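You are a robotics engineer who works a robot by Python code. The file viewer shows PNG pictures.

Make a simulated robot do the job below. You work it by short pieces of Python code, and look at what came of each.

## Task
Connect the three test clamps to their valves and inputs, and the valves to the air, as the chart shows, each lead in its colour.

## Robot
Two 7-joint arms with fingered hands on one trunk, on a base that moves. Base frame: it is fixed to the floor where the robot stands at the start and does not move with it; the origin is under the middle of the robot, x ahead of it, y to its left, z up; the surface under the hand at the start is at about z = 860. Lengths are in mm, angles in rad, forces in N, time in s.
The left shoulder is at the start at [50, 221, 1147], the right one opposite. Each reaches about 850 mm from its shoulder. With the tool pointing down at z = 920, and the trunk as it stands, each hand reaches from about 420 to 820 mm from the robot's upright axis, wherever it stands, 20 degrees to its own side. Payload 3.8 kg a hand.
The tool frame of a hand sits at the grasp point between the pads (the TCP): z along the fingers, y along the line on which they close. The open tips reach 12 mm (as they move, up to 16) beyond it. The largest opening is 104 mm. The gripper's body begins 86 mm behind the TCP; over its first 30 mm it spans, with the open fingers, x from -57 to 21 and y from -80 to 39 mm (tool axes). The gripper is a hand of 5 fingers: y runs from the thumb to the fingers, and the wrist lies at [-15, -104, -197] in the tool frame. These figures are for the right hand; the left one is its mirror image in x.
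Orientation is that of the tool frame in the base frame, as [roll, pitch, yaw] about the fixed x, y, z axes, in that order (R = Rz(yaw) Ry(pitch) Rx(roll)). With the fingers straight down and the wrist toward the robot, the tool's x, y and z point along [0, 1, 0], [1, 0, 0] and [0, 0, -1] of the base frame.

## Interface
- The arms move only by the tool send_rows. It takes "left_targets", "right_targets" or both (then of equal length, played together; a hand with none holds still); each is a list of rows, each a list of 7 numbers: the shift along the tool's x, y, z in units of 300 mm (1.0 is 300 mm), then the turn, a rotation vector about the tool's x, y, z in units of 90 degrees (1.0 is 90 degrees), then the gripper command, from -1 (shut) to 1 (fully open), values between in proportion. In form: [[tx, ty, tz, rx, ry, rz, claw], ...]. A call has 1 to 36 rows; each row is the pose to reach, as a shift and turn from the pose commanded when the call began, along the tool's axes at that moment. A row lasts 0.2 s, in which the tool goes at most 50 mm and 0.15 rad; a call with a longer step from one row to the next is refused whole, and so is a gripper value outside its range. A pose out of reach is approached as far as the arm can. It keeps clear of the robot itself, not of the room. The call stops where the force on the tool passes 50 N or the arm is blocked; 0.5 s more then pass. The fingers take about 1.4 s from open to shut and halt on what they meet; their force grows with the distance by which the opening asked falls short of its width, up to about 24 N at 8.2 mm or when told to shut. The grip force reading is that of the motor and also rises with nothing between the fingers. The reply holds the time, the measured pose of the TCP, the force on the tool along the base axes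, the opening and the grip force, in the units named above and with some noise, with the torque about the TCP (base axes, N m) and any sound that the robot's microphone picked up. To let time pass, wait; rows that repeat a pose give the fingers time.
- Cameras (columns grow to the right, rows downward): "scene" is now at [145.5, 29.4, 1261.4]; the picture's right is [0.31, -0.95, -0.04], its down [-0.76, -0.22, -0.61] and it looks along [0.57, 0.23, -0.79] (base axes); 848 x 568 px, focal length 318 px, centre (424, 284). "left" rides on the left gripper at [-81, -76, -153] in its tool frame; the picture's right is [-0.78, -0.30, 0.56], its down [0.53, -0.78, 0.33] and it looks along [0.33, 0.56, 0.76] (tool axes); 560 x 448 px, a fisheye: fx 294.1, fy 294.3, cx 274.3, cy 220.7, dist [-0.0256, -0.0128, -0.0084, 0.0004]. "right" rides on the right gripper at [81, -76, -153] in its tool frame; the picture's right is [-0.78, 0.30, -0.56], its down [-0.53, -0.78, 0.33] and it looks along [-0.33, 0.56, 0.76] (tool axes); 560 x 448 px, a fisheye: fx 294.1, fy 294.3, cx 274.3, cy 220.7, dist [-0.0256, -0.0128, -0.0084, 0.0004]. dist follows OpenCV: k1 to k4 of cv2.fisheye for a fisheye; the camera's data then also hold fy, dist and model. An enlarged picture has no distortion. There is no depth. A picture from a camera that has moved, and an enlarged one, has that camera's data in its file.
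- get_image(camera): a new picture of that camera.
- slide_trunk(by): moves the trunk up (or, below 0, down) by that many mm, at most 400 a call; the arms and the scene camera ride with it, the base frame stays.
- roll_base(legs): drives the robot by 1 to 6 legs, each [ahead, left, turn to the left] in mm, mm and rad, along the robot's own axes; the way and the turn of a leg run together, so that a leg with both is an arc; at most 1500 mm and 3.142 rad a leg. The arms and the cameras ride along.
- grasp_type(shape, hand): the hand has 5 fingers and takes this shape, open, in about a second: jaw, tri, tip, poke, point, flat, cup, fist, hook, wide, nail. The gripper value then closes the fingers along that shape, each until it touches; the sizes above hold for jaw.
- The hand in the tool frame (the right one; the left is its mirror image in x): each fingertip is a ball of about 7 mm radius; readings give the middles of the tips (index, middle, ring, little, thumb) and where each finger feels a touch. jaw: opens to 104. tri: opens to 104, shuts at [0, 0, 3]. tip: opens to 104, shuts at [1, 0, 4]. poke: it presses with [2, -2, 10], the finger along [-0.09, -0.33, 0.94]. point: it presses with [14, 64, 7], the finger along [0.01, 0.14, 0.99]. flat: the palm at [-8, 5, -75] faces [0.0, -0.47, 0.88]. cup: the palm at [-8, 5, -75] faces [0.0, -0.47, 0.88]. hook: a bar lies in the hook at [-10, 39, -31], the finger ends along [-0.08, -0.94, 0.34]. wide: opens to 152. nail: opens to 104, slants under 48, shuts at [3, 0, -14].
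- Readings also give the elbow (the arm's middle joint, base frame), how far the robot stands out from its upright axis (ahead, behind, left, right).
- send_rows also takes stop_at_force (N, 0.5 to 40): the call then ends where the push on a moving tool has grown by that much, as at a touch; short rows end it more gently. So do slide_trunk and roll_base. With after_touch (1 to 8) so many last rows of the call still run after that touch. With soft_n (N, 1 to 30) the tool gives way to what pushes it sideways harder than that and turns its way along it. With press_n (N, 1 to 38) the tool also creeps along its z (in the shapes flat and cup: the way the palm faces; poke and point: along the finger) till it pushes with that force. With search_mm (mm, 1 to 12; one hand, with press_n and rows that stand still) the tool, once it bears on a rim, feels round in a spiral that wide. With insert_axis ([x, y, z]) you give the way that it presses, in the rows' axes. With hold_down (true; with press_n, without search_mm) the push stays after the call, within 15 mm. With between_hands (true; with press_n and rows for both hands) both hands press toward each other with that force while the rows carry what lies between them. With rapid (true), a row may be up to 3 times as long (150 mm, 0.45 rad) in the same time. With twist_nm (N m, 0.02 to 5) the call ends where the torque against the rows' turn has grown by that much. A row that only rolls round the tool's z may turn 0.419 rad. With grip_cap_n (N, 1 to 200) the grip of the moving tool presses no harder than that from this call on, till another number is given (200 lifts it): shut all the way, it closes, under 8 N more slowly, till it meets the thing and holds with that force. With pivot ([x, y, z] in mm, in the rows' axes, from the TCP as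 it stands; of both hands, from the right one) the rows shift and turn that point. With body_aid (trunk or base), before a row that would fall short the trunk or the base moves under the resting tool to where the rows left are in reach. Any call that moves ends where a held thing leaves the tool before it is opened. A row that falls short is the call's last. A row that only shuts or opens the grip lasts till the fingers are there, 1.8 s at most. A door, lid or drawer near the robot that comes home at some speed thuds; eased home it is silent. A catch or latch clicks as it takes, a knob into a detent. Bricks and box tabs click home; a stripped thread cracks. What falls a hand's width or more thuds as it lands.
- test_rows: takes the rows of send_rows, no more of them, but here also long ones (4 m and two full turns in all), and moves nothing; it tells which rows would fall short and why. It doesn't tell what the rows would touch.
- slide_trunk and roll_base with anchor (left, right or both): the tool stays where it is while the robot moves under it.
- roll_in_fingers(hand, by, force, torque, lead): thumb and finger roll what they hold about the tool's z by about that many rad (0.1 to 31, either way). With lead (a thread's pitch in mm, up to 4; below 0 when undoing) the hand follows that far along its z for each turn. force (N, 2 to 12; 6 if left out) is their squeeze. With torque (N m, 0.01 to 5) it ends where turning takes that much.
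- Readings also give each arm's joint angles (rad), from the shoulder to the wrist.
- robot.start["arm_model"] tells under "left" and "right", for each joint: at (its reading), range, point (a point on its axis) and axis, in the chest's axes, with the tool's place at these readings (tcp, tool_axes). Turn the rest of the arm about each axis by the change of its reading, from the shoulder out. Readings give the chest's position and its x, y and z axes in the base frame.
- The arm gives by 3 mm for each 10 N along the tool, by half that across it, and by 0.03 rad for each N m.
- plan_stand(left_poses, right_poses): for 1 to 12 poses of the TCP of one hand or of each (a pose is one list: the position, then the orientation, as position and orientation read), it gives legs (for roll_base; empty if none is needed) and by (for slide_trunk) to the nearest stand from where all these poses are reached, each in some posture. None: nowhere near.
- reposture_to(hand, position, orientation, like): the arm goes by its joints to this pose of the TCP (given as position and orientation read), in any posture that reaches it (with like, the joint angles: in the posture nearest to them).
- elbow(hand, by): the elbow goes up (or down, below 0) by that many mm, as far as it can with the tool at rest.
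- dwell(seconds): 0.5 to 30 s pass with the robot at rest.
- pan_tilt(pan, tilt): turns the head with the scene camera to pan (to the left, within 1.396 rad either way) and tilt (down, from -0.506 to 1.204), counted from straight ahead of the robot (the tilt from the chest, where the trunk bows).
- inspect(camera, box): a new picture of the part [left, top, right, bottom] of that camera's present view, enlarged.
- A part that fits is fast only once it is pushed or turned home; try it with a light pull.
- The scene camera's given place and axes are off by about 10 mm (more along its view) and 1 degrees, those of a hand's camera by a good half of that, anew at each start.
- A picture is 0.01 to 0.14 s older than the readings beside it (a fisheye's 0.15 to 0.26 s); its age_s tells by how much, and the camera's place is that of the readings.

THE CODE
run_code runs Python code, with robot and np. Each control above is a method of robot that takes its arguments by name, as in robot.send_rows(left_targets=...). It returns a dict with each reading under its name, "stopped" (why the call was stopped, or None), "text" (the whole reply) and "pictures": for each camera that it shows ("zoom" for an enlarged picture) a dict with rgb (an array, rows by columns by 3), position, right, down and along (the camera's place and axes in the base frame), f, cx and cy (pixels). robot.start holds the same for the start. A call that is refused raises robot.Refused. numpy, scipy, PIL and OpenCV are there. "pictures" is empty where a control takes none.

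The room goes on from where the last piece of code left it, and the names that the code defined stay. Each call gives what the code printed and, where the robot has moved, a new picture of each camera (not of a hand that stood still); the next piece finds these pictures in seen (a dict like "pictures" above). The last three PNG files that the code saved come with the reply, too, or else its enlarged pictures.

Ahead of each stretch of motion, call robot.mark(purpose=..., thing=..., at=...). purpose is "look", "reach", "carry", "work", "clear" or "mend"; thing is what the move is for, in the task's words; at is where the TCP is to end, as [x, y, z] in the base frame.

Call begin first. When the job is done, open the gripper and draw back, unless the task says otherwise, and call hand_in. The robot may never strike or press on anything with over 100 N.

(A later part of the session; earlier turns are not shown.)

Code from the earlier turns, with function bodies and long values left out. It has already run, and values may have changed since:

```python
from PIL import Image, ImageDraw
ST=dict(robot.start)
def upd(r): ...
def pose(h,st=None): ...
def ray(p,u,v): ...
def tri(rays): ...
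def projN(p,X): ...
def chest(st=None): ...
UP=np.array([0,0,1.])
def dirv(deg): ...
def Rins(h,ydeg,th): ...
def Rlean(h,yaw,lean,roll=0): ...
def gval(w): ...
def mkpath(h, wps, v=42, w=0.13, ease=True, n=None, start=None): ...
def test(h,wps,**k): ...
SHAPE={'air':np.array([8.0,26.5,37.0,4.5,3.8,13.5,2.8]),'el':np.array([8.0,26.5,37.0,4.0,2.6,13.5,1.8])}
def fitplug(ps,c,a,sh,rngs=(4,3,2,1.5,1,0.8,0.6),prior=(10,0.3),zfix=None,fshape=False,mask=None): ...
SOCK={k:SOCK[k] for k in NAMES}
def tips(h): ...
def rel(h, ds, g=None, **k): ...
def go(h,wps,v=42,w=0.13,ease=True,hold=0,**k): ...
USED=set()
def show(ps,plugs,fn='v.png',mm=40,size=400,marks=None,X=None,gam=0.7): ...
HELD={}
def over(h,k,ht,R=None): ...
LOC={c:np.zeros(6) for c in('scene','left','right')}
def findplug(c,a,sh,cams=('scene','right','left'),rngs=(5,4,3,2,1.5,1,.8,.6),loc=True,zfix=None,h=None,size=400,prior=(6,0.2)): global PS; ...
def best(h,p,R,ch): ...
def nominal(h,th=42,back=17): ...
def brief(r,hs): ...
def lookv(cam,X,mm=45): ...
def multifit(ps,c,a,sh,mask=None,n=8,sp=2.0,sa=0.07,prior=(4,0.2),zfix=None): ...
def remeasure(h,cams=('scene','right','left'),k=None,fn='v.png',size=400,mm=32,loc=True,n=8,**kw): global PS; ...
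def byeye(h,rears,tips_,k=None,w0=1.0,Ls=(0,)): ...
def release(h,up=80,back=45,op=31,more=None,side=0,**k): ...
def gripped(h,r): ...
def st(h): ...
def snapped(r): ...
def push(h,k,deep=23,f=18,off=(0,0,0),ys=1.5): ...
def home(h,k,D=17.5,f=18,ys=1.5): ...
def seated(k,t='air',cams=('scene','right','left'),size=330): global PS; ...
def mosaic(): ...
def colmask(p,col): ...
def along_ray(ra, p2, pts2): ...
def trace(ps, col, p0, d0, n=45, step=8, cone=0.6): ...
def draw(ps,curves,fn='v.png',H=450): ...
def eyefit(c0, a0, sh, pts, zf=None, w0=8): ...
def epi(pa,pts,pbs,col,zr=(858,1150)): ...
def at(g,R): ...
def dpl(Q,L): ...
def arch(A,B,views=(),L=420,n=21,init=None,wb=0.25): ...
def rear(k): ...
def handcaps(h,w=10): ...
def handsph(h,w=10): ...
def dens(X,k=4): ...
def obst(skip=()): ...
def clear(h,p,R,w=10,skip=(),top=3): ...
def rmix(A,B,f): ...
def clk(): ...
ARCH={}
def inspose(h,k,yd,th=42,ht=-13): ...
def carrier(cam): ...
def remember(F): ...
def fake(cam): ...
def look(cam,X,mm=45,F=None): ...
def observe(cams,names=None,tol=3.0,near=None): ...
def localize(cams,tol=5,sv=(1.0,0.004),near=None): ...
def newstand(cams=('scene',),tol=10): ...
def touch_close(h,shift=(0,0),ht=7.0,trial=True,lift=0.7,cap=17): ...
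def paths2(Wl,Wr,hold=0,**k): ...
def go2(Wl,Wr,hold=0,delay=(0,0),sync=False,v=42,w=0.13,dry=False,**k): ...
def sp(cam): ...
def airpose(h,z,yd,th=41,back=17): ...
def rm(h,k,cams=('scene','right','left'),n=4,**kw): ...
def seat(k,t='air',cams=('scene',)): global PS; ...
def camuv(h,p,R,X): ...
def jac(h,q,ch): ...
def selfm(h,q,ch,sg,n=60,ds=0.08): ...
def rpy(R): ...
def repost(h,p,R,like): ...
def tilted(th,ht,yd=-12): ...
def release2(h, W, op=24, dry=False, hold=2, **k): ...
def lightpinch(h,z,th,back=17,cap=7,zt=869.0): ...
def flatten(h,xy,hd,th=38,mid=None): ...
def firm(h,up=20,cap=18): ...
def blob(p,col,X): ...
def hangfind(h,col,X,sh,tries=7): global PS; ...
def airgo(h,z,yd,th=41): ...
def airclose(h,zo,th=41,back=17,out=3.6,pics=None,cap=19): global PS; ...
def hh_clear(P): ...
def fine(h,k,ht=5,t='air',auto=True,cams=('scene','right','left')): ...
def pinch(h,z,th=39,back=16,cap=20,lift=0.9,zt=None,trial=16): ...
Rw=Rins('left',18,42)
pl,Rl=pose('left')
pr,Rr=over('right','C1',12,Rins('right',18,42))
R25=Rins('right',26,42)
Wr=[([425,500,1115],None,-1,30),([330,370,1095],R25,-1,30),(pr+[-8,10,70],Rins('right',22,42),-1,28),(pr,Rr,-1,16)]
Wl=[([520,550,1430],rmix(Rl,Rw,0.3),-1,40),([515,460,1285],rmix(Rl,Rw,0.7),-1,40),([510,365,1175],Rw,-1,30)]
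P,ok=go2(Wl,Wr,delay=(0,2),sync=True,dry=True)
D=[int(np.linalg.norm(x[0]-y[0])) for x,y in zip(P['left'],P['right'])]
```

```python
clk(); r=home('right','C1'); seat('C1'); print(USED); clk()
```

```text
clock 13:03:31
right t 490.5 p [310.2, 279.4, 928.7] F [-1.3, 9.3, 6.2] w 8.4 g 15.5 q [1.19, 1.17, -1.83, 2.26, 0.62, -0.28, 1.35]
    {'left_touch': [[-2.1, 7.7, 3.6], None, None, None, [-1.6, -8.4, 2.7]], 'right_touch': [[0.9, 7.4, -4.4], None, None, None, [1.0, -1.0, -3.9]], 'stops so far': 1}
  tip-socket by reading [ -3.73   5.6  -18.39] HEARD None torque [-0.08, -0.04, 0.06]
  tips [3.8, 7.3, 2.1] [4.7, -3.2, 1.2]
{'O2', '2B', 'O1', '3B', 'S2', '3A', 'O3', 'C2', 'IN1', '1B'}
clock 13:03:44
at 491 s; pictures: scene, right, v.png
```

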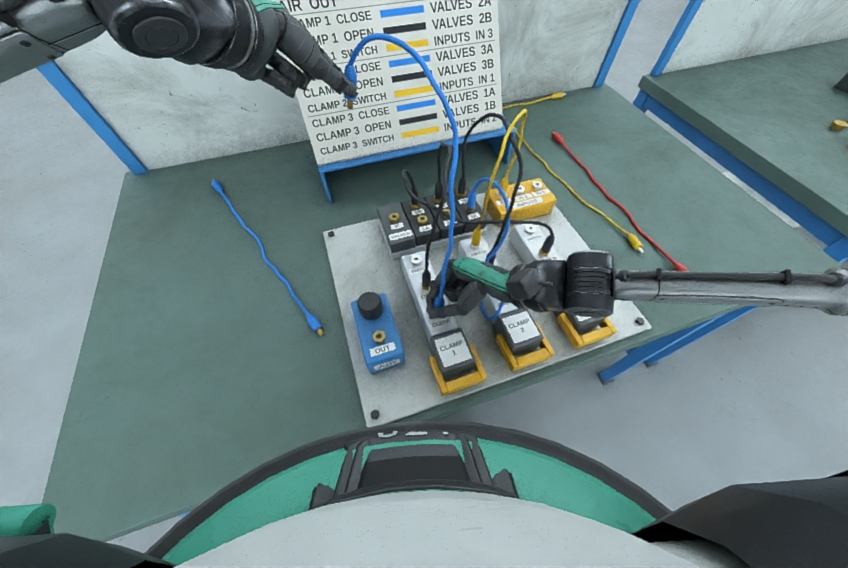

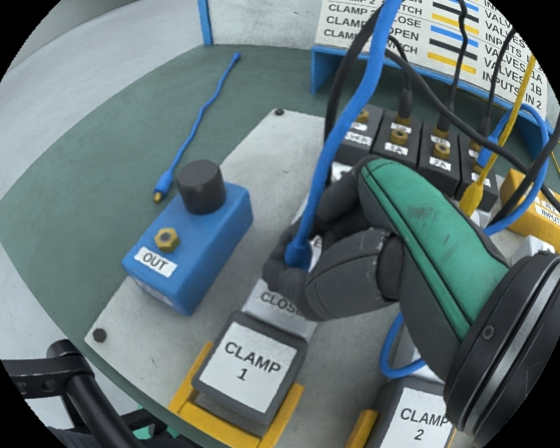

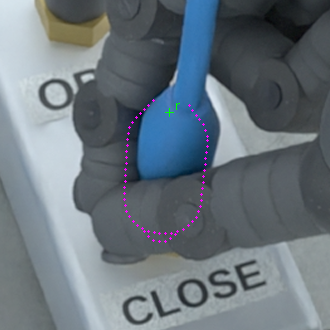

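```python
clk(); h='right'; p0,R0=pose(h); hh=np.cross(UP,dirv(18))
robot.mark(purpose='mend',thing='blue lead',at=(p0+[0,0,11]).tolist())
d=-hh*3.0+[0,0,13.5]+1.5*dirv(18)
r=rel(h,[[0,0,1.5],[0,0,2.5],d*0.6,d,d,d],g=[gval(24)]*6,grip_cap_n=200)
localize(['scene']); LOC['right']=np.zeros(6)
z=findplug(SOCK['C1']+[0,0,4.5],-UP,SHAPE['air'],cams=('scene','right'),h=h,loc=False,prior=(3,0.08)); print(z[0]-SOCK['C1'])
p,R=pose(h); c=R.T@(z[0]-p); a=R.T@z[1]; n=np.array([a[2],0,-a[0]]); print('tool face',c,'axis',a,'out',c@n,'back',(c-np.array(ST['right_fingertips'])[[0,4]].mean(0))@a); clk()
```

```text
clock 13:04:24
right t 492.1 p [316.1, 271.3, 939.1] F [-0.6, 0.8, 0.7] w 25.6 g 0.1 q [1.25, 1.2, -1.85, 2.28, 0.69, -0.29, 1.31]
    {'left_touch': [[-2.1, 6.7, 4.7], None, None, None, [-2.3, -7.6, 3.7]], 'stops so far': 1}
scene n=6 was 0.12 now 0.08/0.13
face [315.96 272.24 924.64] axis [-0.01  0.05 -1.  ] deg 104.6 [(79, 0.12), (97, 0.14)]
[ 1.34 -0.68  6.51]
tool face [-8.44 -0.53 11.77] axis [-0.59 -0.04  0.8 ] out 0.2013066514896537 back 11.50416343760539
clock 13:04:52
at 493 s; pictures: scene, right, v.png
```

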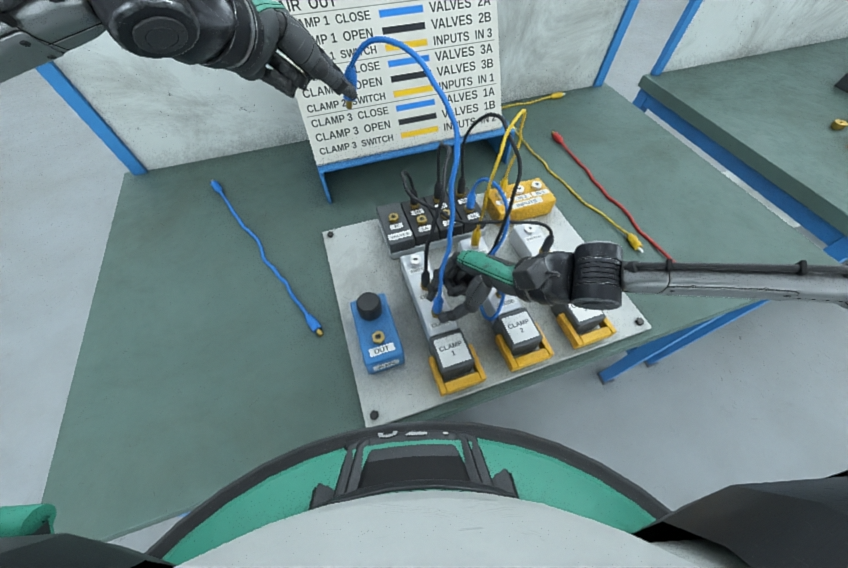

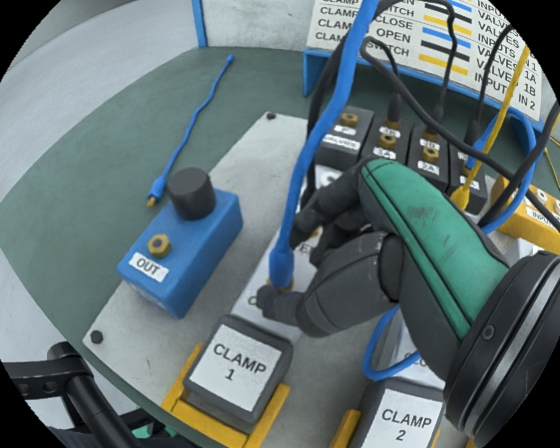

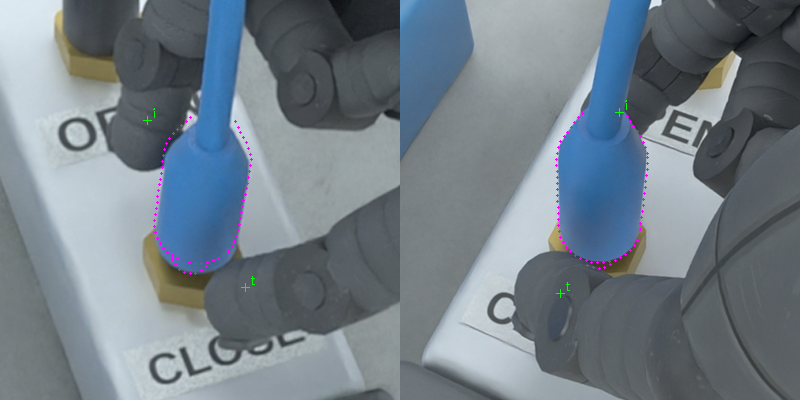

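```python
clk(); e=-hh*3.1+[0,0,3.5]
r=rel(h,[e*0.6,e,e,e,e],g=[gval(24)]*3+[-1,-1],grip_cap_n=19); st(h)
HELD[h]=nominal(h,38,16)+(SHAPE['air'],)
t=r.get('right_touch')
if t and t[0] and t[4] and min(t[0][2],t[4][2])>1.0:
    robot.mark(purpose='work',thing='blue lead into clamp 1 CLOSE',at=(pose(h)[0]-[0,0,6]).tolist())
    r=home(h,'C1',D=13,f=18,ys=0.8)
seat('C1'); print(USED); clk()
```

```text
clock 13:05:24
right t 495.2 p [316.4, 268.9, 940.7] F [0.6, 0.3, 1.0] w 11.3 g 18.6 q [1.28, 1.21, -1.87, 2.28, 0.73, -0.28, 1.28]
    {'left_touch': [[-2.0, 6.4, 3.9], None, None, None, [-1.4, -8.1, 3.5]], 'right_touch': [[1.1, 8.6, 4.0], None, None, None, [-0.1, -6.0, 2.4]], 'stops so far': 1}
  tips [1.2, 11.9, 4.4] [-1.0, -12.0, 2.6]
right t 496.7 p [315.8, 268.7, 936.0] F [1.9, -1.9, 13.5] w 11.2 g 19.4 q [1.24, 1.2, -1.85, 2.26, 0.68, -0.26, 1.3]
    {'left_touch': [[-1.4, 6.8, 4.2], None, None, None, [-2.0, -7.9, 3.2]], 'right_touch': [[2.0, 9.3, 3.5], None, None, None, [3.4, -7.1, 3.1]], 'heard': 'snap', 'stops so far': 1}
  tip-socket by reading [  1.5    0.29 -13.67] HEARD snap torque [0.07, -0.04, 0.01]
  tips [1.2, 11.9, 4.4] [2.8, -11.4, 3.3]
{'O2', '2B', 'C1', 'O1', '3B', 'S2', '3A', 'O3', 'C2', 'IN1', '1B'}
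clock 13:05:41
at 497 s; pictures: scene, right, v.png
```

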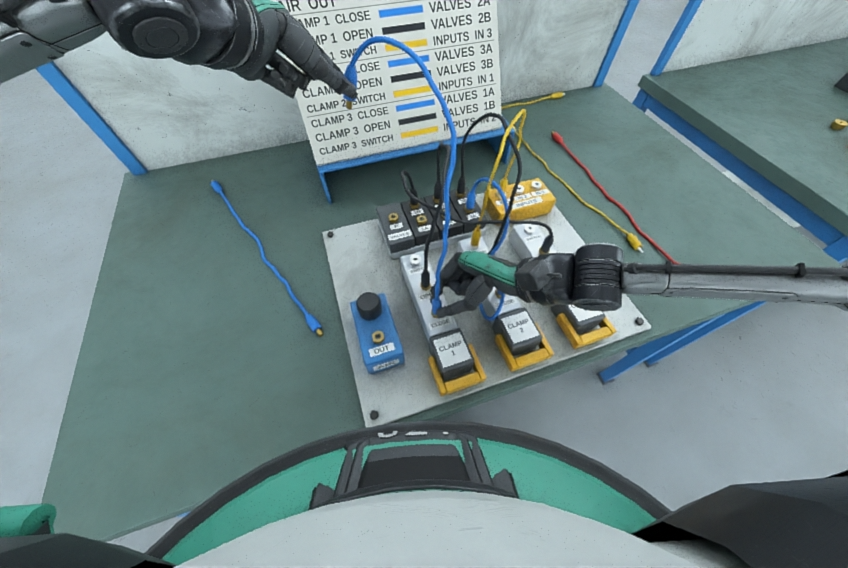

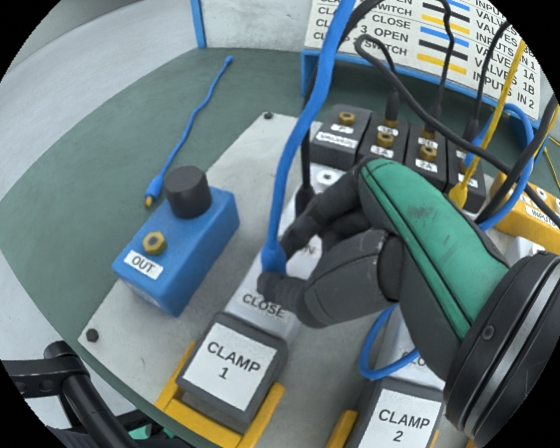

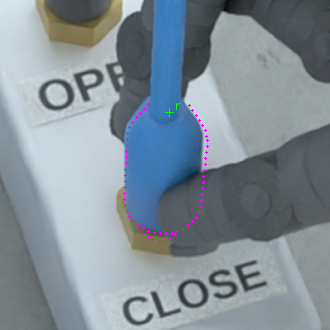

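```python
clk(); h='right'; p0,R0=pose(h); ARCH['S2-IN1']=arch(rear('S2'),rear('IN1'))
W=[(p0-20*hh+[-4,0,16],R0,gval(26),14),([318,215,1040],Rins(h,30,42),gval(28),28),([345,130,1150],Rins(h,30,42),gval(28),33),([470,0,1150],Rins(h,22,42),gval(28),35)]
tx=test(h,W); print(tx[:200]); print([clear(h,q_[0],q_[1],top=1,skip=('C1',)) for q_ in mkpath(h,W)[::2]])
if tx.startswith('every'):
    r=release2(h,W,op=26)
    LOC['left']=np.zeros(6); HELD['left']=nominal('left',46,17)+(SHAPE['air'],)
    z=remeasure('left',cams=('scene','left'),loc=False,n=8,size=330)
clk()
```

```text
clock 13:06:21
every row is in reach
right fingertips at the last pose, as now bent (base frame): [[480.0, 8.0, 1142.0], [486.0, -42.0, 1183.0], [489.0, -59.0, 1176.0], [494.0, -71.0, 1172.0], [458.0, 0.0, 1144.0]]
[{'3A-C2': ('k', 12)}, {'O2-3B': ('p', 16)}, {'O2-3B': ('k', 14)}, {'O2-3B': ('k', 21)}, {'O2-3B': ('i', 44)}, {'O2-3B': ('i', 67)}, {'O2-3B': ('i', 84)}, {'S2-IN1': ('i', 104)}, {'S2-IN1': ('i', 116)}]
right t 502.0 p [470.0, 1.9, 1150.4] F [0.6, 0.3, 0.4] w 29.1 g 0.0 q [1.75, 1.23, -1.7, 1.38, 2.47, -1.18, -0.24]
    {'left_touch': [[-1.6, 6.7, 3.4], None, None, None, [-1.8, -7.9, 3.9]], 'stops so far': 1}
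scores [(98, 0.0), (32, 2.1), (31, 2.6), (19, 9.4), (18, 9.4)]
tool face [10.62 -3.86 12.85] axis [0.85 0.01 0.52] | base axis [-0.08  0.27 -0.96] fit [(109, 0.07), (50, 0.12)]
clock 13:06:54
at 502 s; pictures: scene, right, v.png
```

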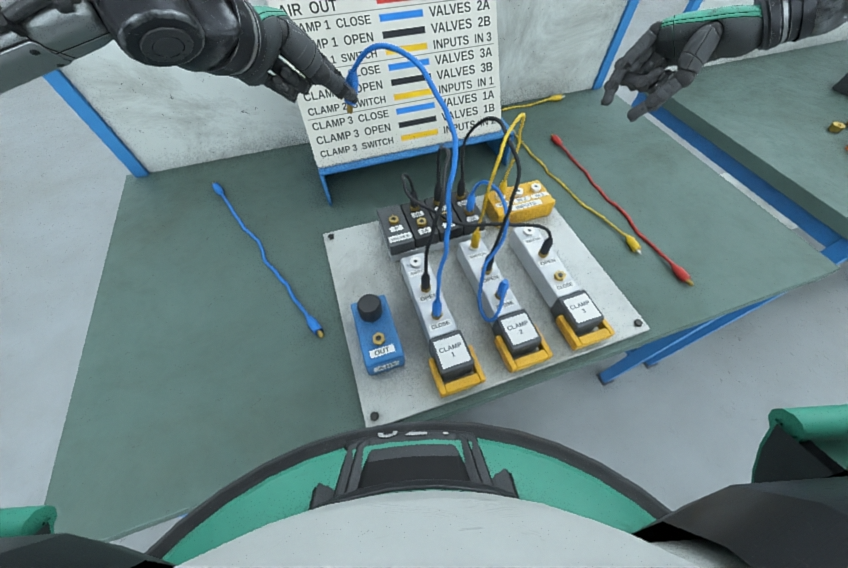

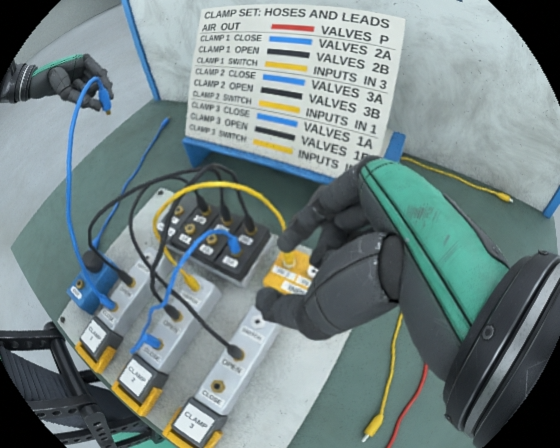

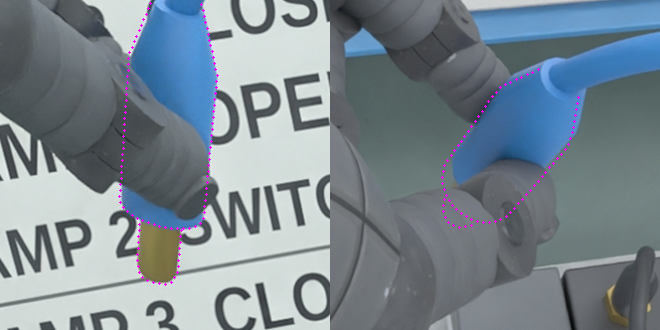

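```python
clk(); h='left'; HELD[h]=(np.array([13.5,-1.0,13.0]),np.array([0.85,0.01,0.527]),SHAPE['air'])
def tilted(h,k,th,ht,yd):
    c,a_,sh=HELD[h]; R=Rins(h,yd,th); return SOCK[k]+[0,0,ht]-R@(c+13*a_),R
for yd in (15,25,35): print(yd,[clear(h,*tilted(h,'2A',th,ht,yd),skip=('2A','O3-1B','O1-2B'),top=2) for th,ht in ((56,-3),(49,-13))])
p1,R1=tilted(h,'2A',55,13,25); Rm=Rins(h,25,46)
W=[([505,270,1190],Rm,-1,28),([500,215,1130],Rm,-1,26),([503,213,1030],Rm,-1,24),(p1+[-8,-2,18],R1,-1,16),(p1,R1,-1,9)]
tx=test(h,W); print(tx[:200])
if tx.startswith('every'):
    robot.mark(purpose='carry',thing='blue lead',at=p1.tolist())
    r=go(h,W,hold=2); st(h)
    z=rm(h,'2A',n=7)
clk()
```

```text
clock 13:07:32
15 [{'2B': ('i', 9), '1B': ('k', 13)}, {'2B': ('i', 4), '1B': ('k', 12)}]
25 [{'1B': ('i', 12), '2B': ('i', 13)}, {'2B': ('i', 8), '1B': ('i', 11)}]
35 [{'1B': ('i', 14), '2B': ('i', 17)}, {'1B': ('i', 11), '2B': ('i', 12)}]
every row is in reach
left fingertips at the last pose, as now bent (base frame): [[533.0, 224.0, 967.0], [497.0, 270.0, 995.0], [489.0, 283.0, 986.0], [484.0, 293.0, 979.0], [511.0, 215.0, 968.0]]
left t 504.3 p [499.5, 218.7, 1120.4] F [-0.6, -0.1, 0.4] w 0.2 g 3.0 q [1.36, 0.46, -1.4, 1.97, 0.46, -1.38, 2.31]
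   STOPPED: stopped in row 10 (left hand): the held thing left the tool; the commanded pose is now the measured one {'stops so far': 1}
  err [-22.29  -3.13 151.72] [ 8.04  4.03 -0.07]
  tips [-1.1, 7.2, 4.5] [-0.4, -9.8, 3.8]
scene n=9 was 0.18 now 0.10/0.26 ; right n=5 was 0.95 now 0.09/0.16 ; left n=4 was 2.11 now 0.09/0.14
scores [(-5, 0.0), (-7, 0.3), (-9, 0.5), (-11, 1.9), (-15, 7.4)]
tool face [14.52  1.09 15.82] axis [0.79 0.1  0.61] | base axis [ 0.04  0.14 -0.99] fit [(29, 0.23), (52, 0.17), (22, 0.12)]
tip - socket [-20.4    0.28 161.92]
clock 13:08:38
at 505 s; pictures: scene, left, v.png
```

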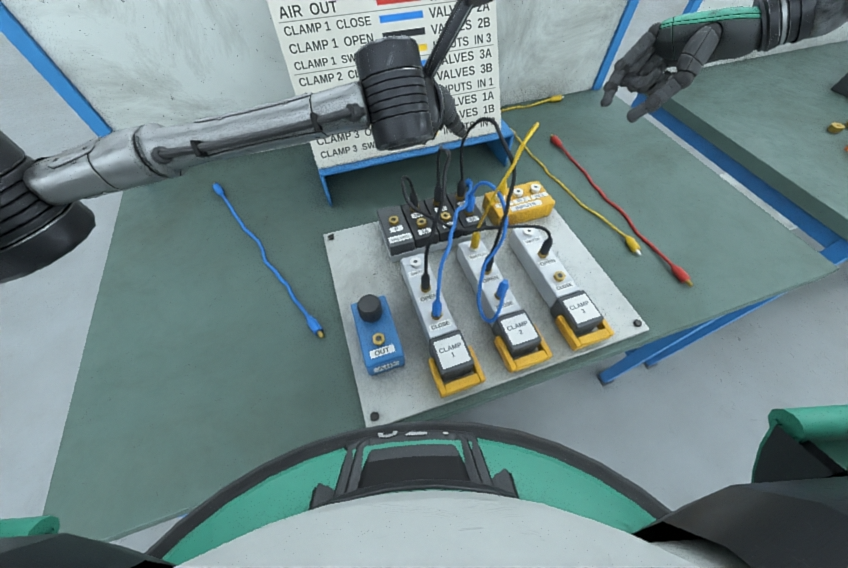

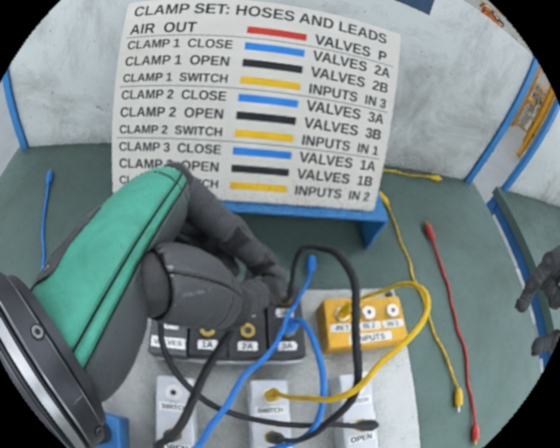

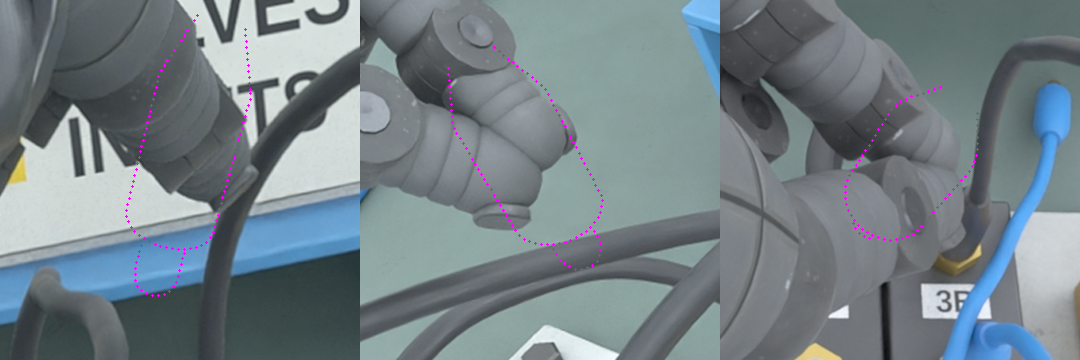

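```python
clk(); print(r.get('heard'))
X=np.array([560,175,930.]); A=[lookv(c_,X,mm=125) for c_ in ('scene','left','right')]
Image.fromarray(np.asarray(A[0]['rgb']).astype(np.uint8)).save('a.png'); Image.fromarray(np.hstack([A[1]['rgb'],A[2]['rgb']]).astype(np.uint8)).save('b.png'); clk()
```

```text
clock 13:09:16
None
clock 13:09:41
at 505 s; pictures: a.png, b.png
```

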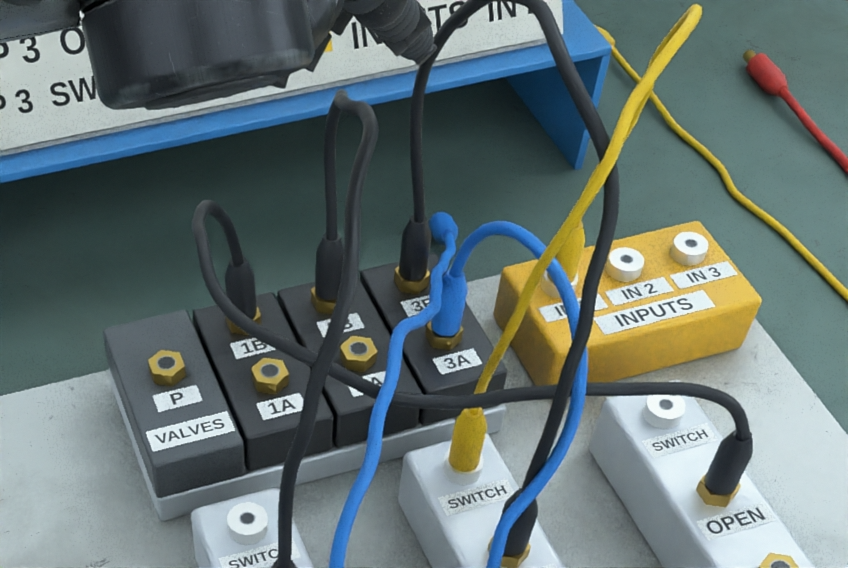

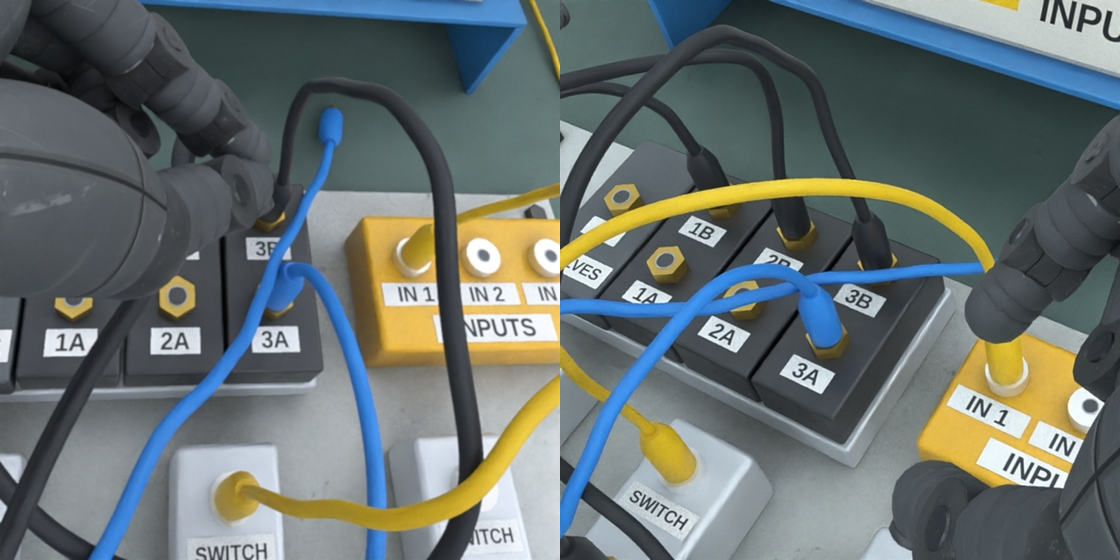

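```python
clk(); X=np.array([385,240,985.]); B=[lookv(c_,X,mm=95) for c_ in ('scene','right','left')]; B=[b_ for b_ in B if b_ is not None]
TR=trace(B,'blue',rear('C1'),[0.6,-0.25,0.75],n=26,step=8,cone=0.6); print(np.round(TR[::2]).astype(int).tolist()); draw(B,[TR],H=420); clk()
```

```text
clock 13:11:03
[[315, 273, 955], [326, 270, 965], [341, 266, 969], [348, 263, 983], [347, 263, 999], [350, 262, 1014], [353, 260, 1030], [360, 257, 1044], [368, 253, 1056], [380, 245, 1064], [392, 240, 1073], [404, 235, 1082], [417, 230, 1091], [430, 226, 1100]]
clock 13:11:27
at 505 s; pictures: v.png
```

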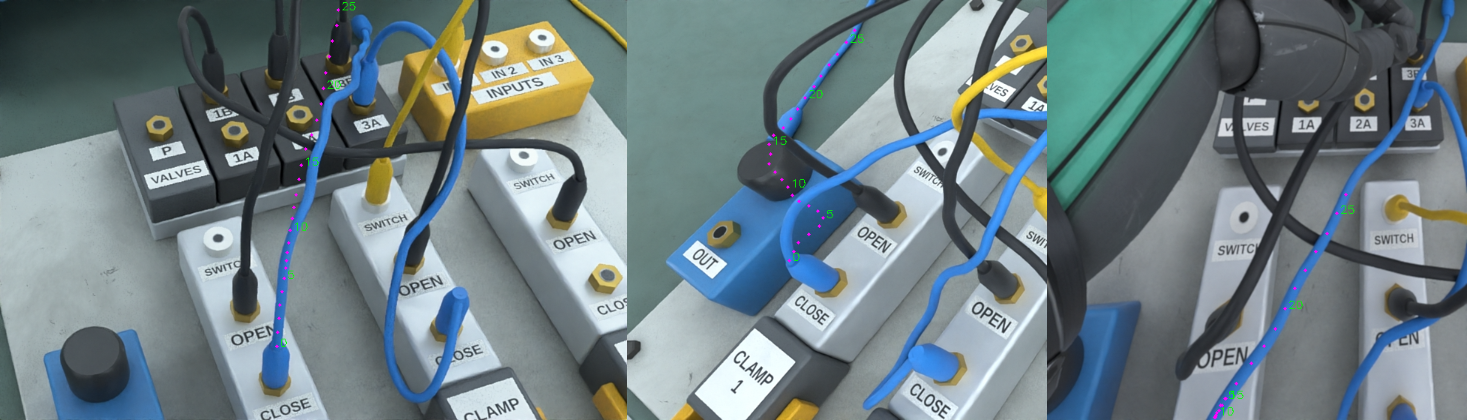

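```python
clk()
plS=np.array([(283,285),(289,258),(295,235),(312,180),(325,130),(328,103)])*568/420
plR=(np.array([(792,262),(787,235),(797,205),(820,187),(860,170),(900,145),(950,122),(1000,115),(1045,116)])-[627,0])/0.75
plL=(np.array([(1212,418),(1250,360),(1297,300),(1345,200),(1390,135),(1420,85)])-[1047,0])/0.75
CB=[]
for x,y in plS:
    o,d=ray(B[0],x,y); zs=np.arange(930,1080,0.5); X=o+((zs-o[2])/d[2])[:,None]*d; U=np.stack(projN(B[1],X),1).astype(float); e=dpl(U,plR); j=e.argmin(); CB.append(X[j]); print(np.round(X[j]),round(e[j],1),round(dpl(np.stack(projN(B[2],X[j:j+1]),1).astype(float),plL)[0],1))
CB=np.array(CB); clk()
```

```text
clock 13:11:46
[335. 267. 986.] 0.0 35.3
[345. 262. 998.] 0.2 7.5
[ 355.  257. 1003.] 0.4 5.6
[ 389.  242. 1007.] 0.3 7.6
[ 422.  228. 1012.] 0.2 1.1
[460. 217. 994.] 2.3 12.3
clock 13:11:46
at 505 s; pictures: none, as the robot has not moved
```

```python
clk(); h='right'
Rg=Rlean(h,66,10); cpt=np.array([380,246,1006.]); tg=cpt+15*Rg[:,2]
print('ring',best(h,tg,Rg,chest())[0],clear(h,tg,Rg,w=30,top=4))
R2=Rlean(h,70,35)
for E in ([420,450,1190],[450,460,1170],[480,440,1170]): print(E,round(np.linalg.norm(np.array(E)-rear('C1'))),round(best(h,E,R2,chest())[0],2))
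Rw=Rins('left',-10,42)
Wl=[([500,260,1190],Rins('left',20,44),gval(20),28),([500,480,1200],Rw,gval(34),38),([490,600,1130],Rw,gval(34),30)]
Wr=[([420,130,1230],rmix(pose(h)[1],Rg,0.6),gval(30),35),(tg+[-3,-3,130],Rg,gval(30),30),(tg+[0,0,32],Rg,gval(30),20)]
P,ok=go2(Wl,Wr,delay=(0,4),dry=True); print(hh_clear(P)); print([clear(h,q_[0],q_[1],w=30,top=1) for q_ in P['right'][::3]])
Ws=[(tg,Rg),(tg+[10,10,120],Rg),([405,300,1230],R2),([450,460,1170],R2)]
clk()
```

```text
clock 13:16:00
ring 0.39416147541990076 {'O1-2B': ('i', -8), 'O3-1B': ('k', 14), 'O2-3B': ('p', 17), 'O1': ('i', 35)}
[420, 450, 1190] 312 0.55
[450, 460, 1170] 315 0.69
[480, 440, 1170] 318 0.79
21 rows every row is in reach
left 
192
[{'S2-IN1': ('i', 107)}, {'S2-IN1': ('i', 107)}, {'S2-IN1': ('i', 88)}, {'O2-3B': ('i', 79)}, {'O2-3B': ('t', 55)}, {'O1-2B': ('i', 11)}, {'O1-2B': ('i', -7)}]
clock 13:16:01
at 505 s; pictures: scene
```

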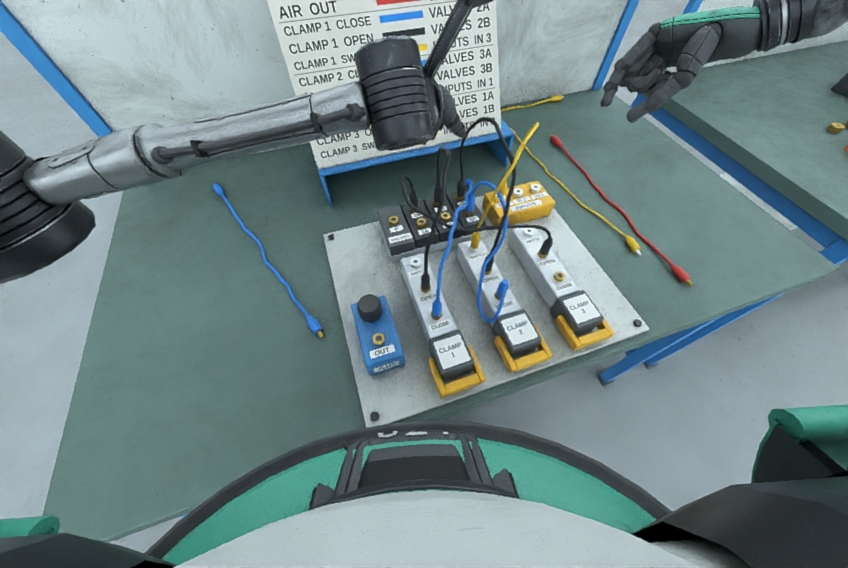

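```python
clk()
Wr=[([420,130,1230],rmix(pose(h)[1],Rg,0.6),gval(20),35),(tg+[-3,-12,130],Rg,gval(18),30),(tg+[0,-2,32],Rg,gval(18),20)]
robot.mark(purpose='mend',thing='blue lead',at=tg.tolist())
r=go2(Wl,Wr,delay=(0,4),hold=2,grip_cap_n=200)
LOC['right']=np.zeros(6); LOC['left']=np.zeros(6); PS=[lookv(c_,cpt+[0,0,8],mm=55) for c_ in ('scene','right','left')]; t=tips(h)
show(PS,[],X=cpt+[0,0,8],size=380,mm=48,marks={'i':t[0],'t':t[1],'c':cpt}); clk()
```

```text
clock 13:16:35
left t 509.8 p [491.8, 600.0, 1130.7] F [0.4, 0.2, -0.2] w 33.3 g 0.1 q [1.11, 1.55, -1.08, 1.83, 2.17, -0.8, 0.18]
right t 509.8 p [382.7, 249.4, 1023.2] F [-0.5, -0.5, 0.7] w 19.4 g 0.1 q [1.64, 1.06, -1.83, 2.14, 1.67, -0.56, -0.28]
    {'stops so far': 1}
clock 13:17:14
at 510 s; pictures: scene, right, left, v.png
```

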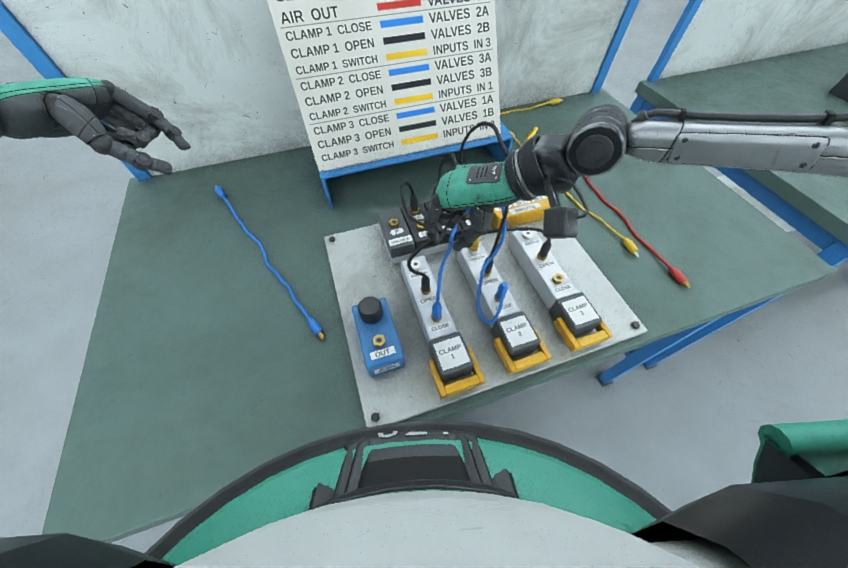

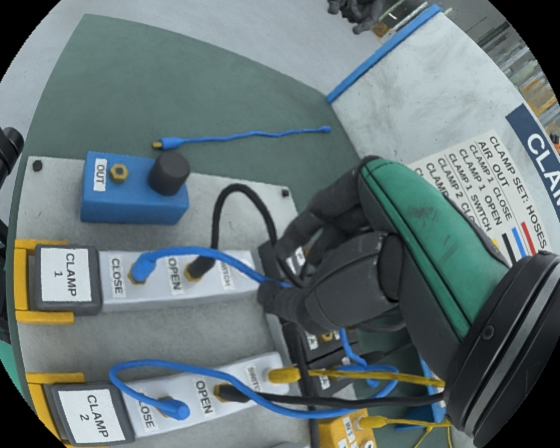

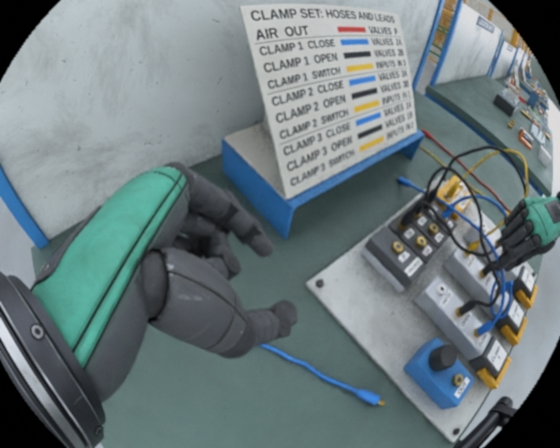

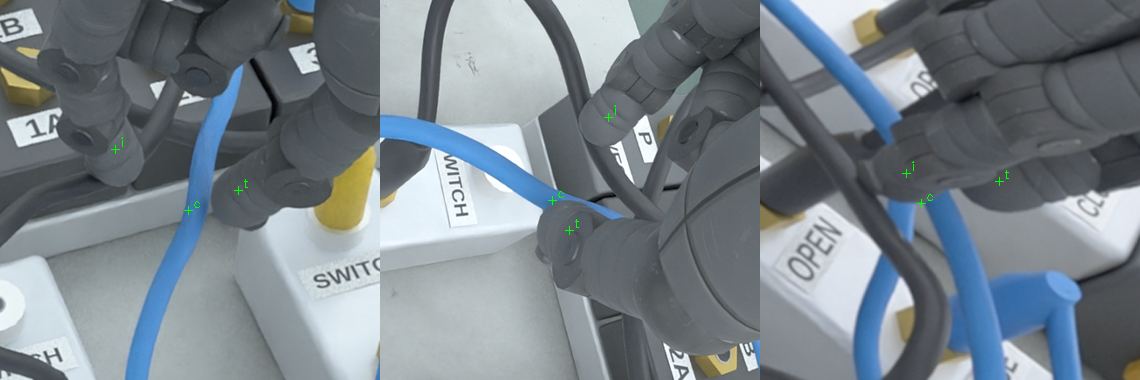

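```python
clk(); p0,R0=pose(h); yv=R0[:,1]; zv=R0[:,2]; s=-5.5*yv
ds=[s*0.5-2*zv,s-3*zv,s+3*zv,s+12*zv,s+21*zv,s+28*zv,s+30*zv,s+30*zv,s+30*zv]
r=rel(h,ds,g=[gval(13)]*7+[-1,-1],grip_cap_n=8); st(h); t=tips(h)
PS=[lookv(c_,cpt,mm=55) for c_ in ('scene','right','left')]
show(PS,[],X=cpt,size=380,mm=48,marks={'i':t[0],'t':t[1],'c':cpt}); clk()
```

```text
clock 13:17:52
right t 512.6 p [381.9, 246.5, 991.6] F [-0.8, 0.4, 0.3] w 0.0 g 8.3 q [1.57, 1.04, -1.85, 2.11, 1.62, -0.51, -0.3]
    {'stops so far': 1}
  tips [1.0, 4.5, 3.7] [-0.1, -5.8, 3.6]
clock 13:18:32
at 513 s; pictures: scene, right, v.png
```

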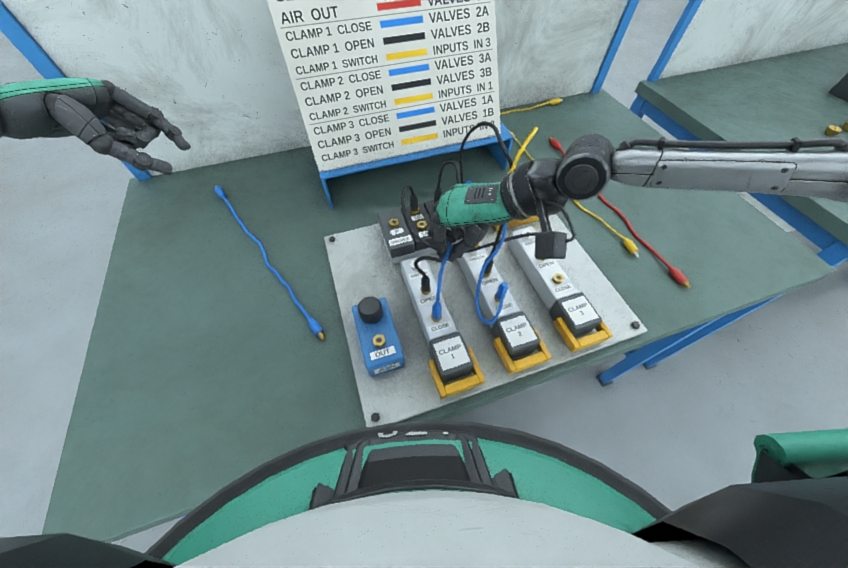

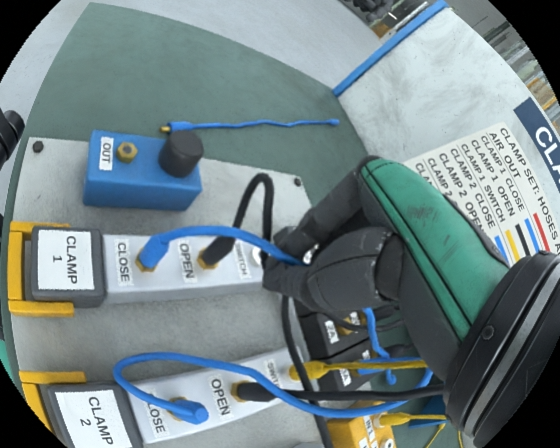

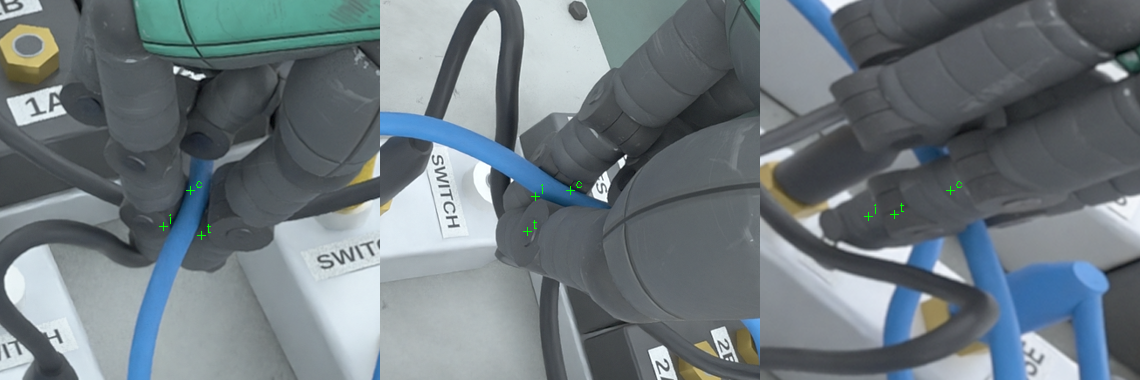

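```python
clk(); p0,R0=pose(h); R2=Rlean(h,70,32)
robot.mark(purpose='mend',thing='blue lead',at=[400,290,1235])
r=go(h,[([380,250,1110],rmix(R0,R2,0.5),-1,18)])
if not r['stopped'] and np.linalg.norm(r['right_ft_force'])<3:
    r=go(h,[([392,285,1235],R2,-1,20)],stop_at_force=5,ease=False)
st(h); clk()
```

```text
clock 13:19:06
right t 515.3 p [378.4, 250.8, 1111.4] F [0.1, -0.4, -0.1] w 0.0 g 8.7 q [1.59, 1.2, -1.62, 2.2, 1.96, -0.57, -0.52]
    {'heard': 'pop', 'stops so far': 1}
  err [-1.6  0.8  1.4] [-0.08 -0.36  0.04]
right t 521.1 p [392.1, 283.4, 1234.8] F [-0.2, 0.7, -0.1] w 0.0 g 7.9 q [1.63, 1.12, -1.39, 2.13, 2.18, -0.61, -0.51]
    {'stops so far': 1}
  err [ 0.1 -1.6 -0.2] [ 0.3   0.32 -0.03]
  tips [2.1, 0.6, 3.5] [0.0, -8.8, 5.0]
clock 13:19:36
at 521 s; pictures: scene, right
```

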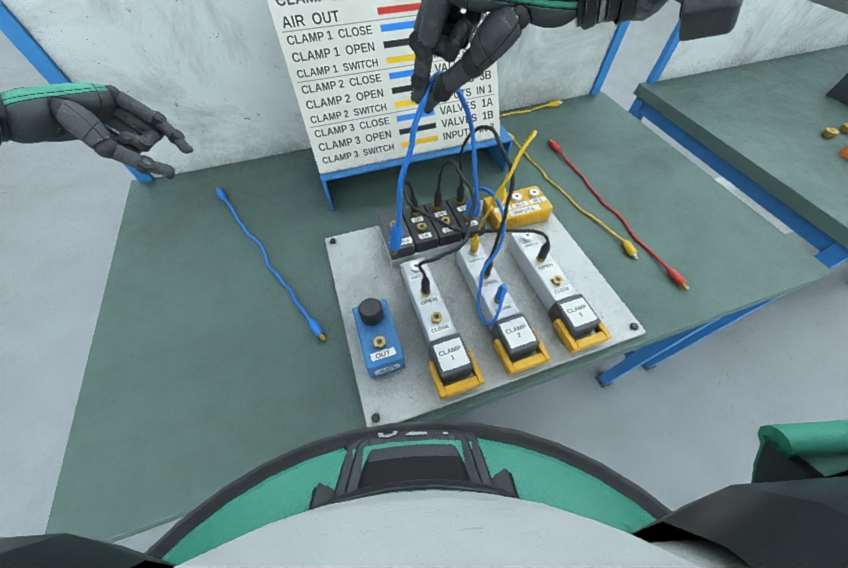

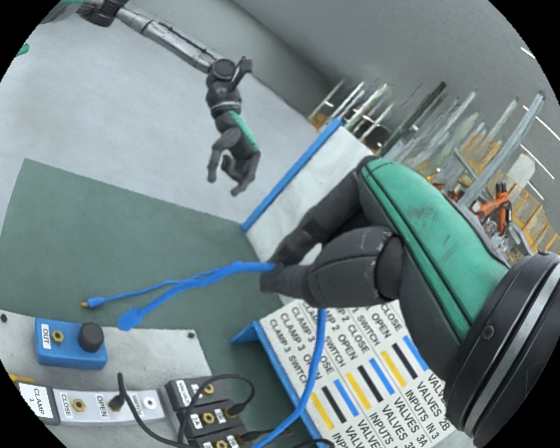

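```python
clk(); USED.discard('C1')
X=np.array([490,190,990.]); A=[lookv(c_,X,mm=150) for c_ in ('scene','left')]
Image.fromarray(np.asarray(A[0]['rgb']).astype(np.uint8)).save('a.png'); Image.fromarray(np.asarray(A[1]['rgb']).astype(np.uint8)).save('b.png'); clk()
```

```text
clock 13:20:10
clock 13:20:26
at 522 s; pictures: a.png, b.png
```

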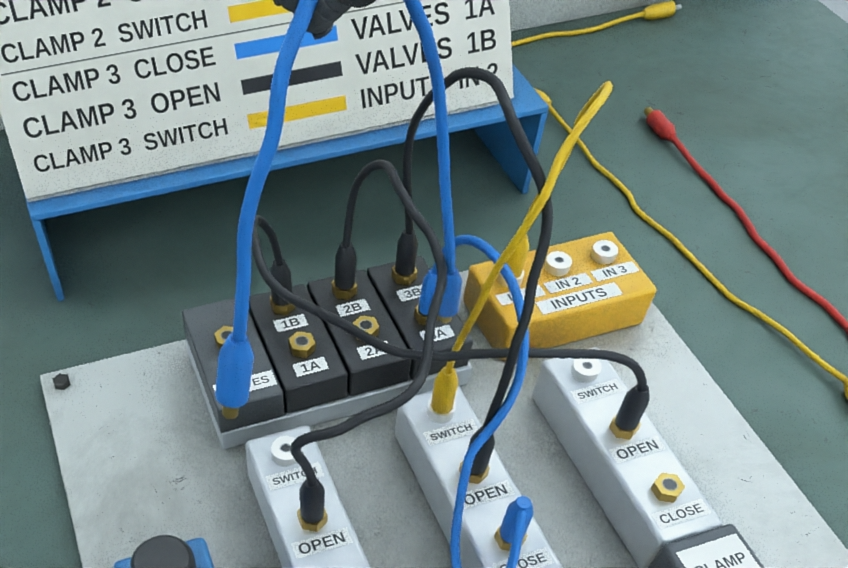

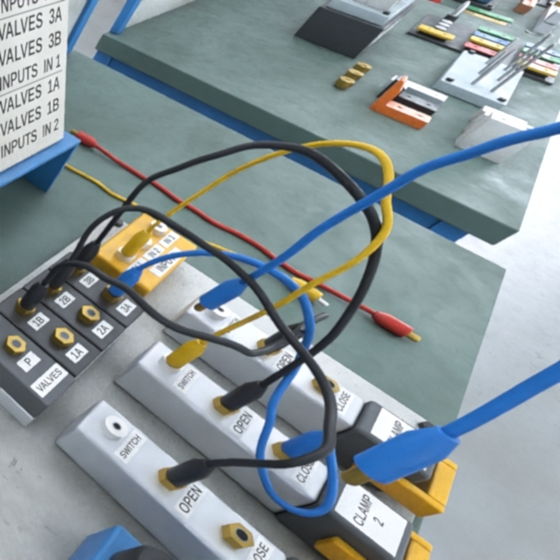

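```python
clk(); h='right'
W=[([400,285,1385],R2,-1,20),([440,420,1390],R2,-1,18),([470,500,1350],R2,-1,12)]
tx=test(h,W); print(tx[:300])
if tx.startswith('every'):
    robot.mark(purpose='mend',thing='blue lead',at=[470,500,1350])
    r=go(h,W,hold=2); r=upd(robot.dwell(seconds=3))
clk()
```

```text
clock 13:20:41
every row is in reach
right fingertips at the last pose, as now bent (base frame): [[469.0, 504.0, 1348.0], [467.0, 467.0, 1399.0], [480.0, 457.0, 1404.0], [490.0, 449.0, 1408.0], [468.0, 497.0, 1341.0]]
right t 527.4 p [469.3, 501.2, 1349.0] F [0.0, -0.1, 0.7] w 0.0 g 7.7 q [1.97, 0.3, -1.49, 1.47, 2.05, -0.58, -0.16]
    {'stops so far': 1}
  err [-0.7  1.2 -1. ] [ 0.09 -0.09 -0.09]
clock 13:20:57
at 531 s; pictures: scene, right
```

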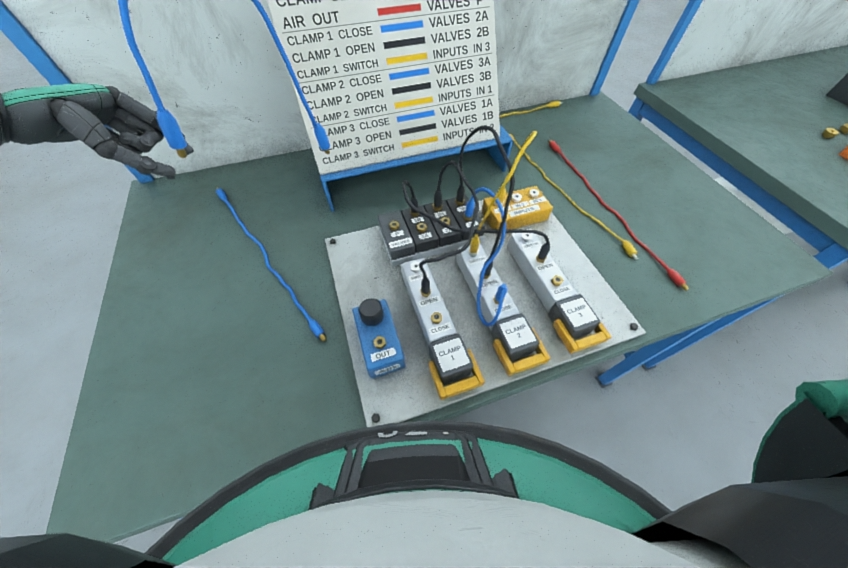

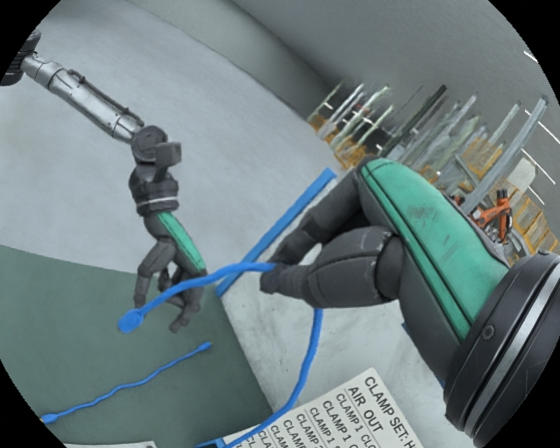

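```python
clk(); S_,R_=sp('scene'),sp('right')
c,e=tri([ray(S_,173,133),ray(R_,130,322)]); print(c,e)
LOC['scene']=np.zeros(6); LOC['right']=np.zeros(6); LOC['left']=np.zeros(6)
PS=[p for p in [lookv(c_,c,mm=50) for c_ in ('scene','right','left')] if p is not None]
z=fitplug(PS,c-[0,0,16],-UP,SHAPE['air'],rngs=(6,5,4,3,2,1.5,1,.8,.6),prior=(8,0.3)); print(z[0],z[1],z[3]); show(PS,[z[:3]],size=330,mm=38)
for yd in (-30,-15,0):
    tg,Rg,g=airpose('left',z,yd,40); print(yd,round(best('left',tg,Rg,chest())[0],2),hh_clear({'left':[(tg,Rg)],'right':[pose('right')]}))
print(ST['left_joint angles']); clk()
```

```text
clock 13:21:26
[ 426.49  541.8  1195.66] [0.3537298097991311, 0.3537298097991106]
[ 425.36  545.04 1183.11] [-0.07  0.17 -0.98] [(198, 0.07), (131, 0.13), (116, 0.01)]
-30 0.64 69
-15 0.46 74
0 0.28 78
[1.098, 1.55, -1.091, 1.826, 2.175, -0.791, 0.175]
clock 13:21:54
at 535 s; pictures: v.png
```

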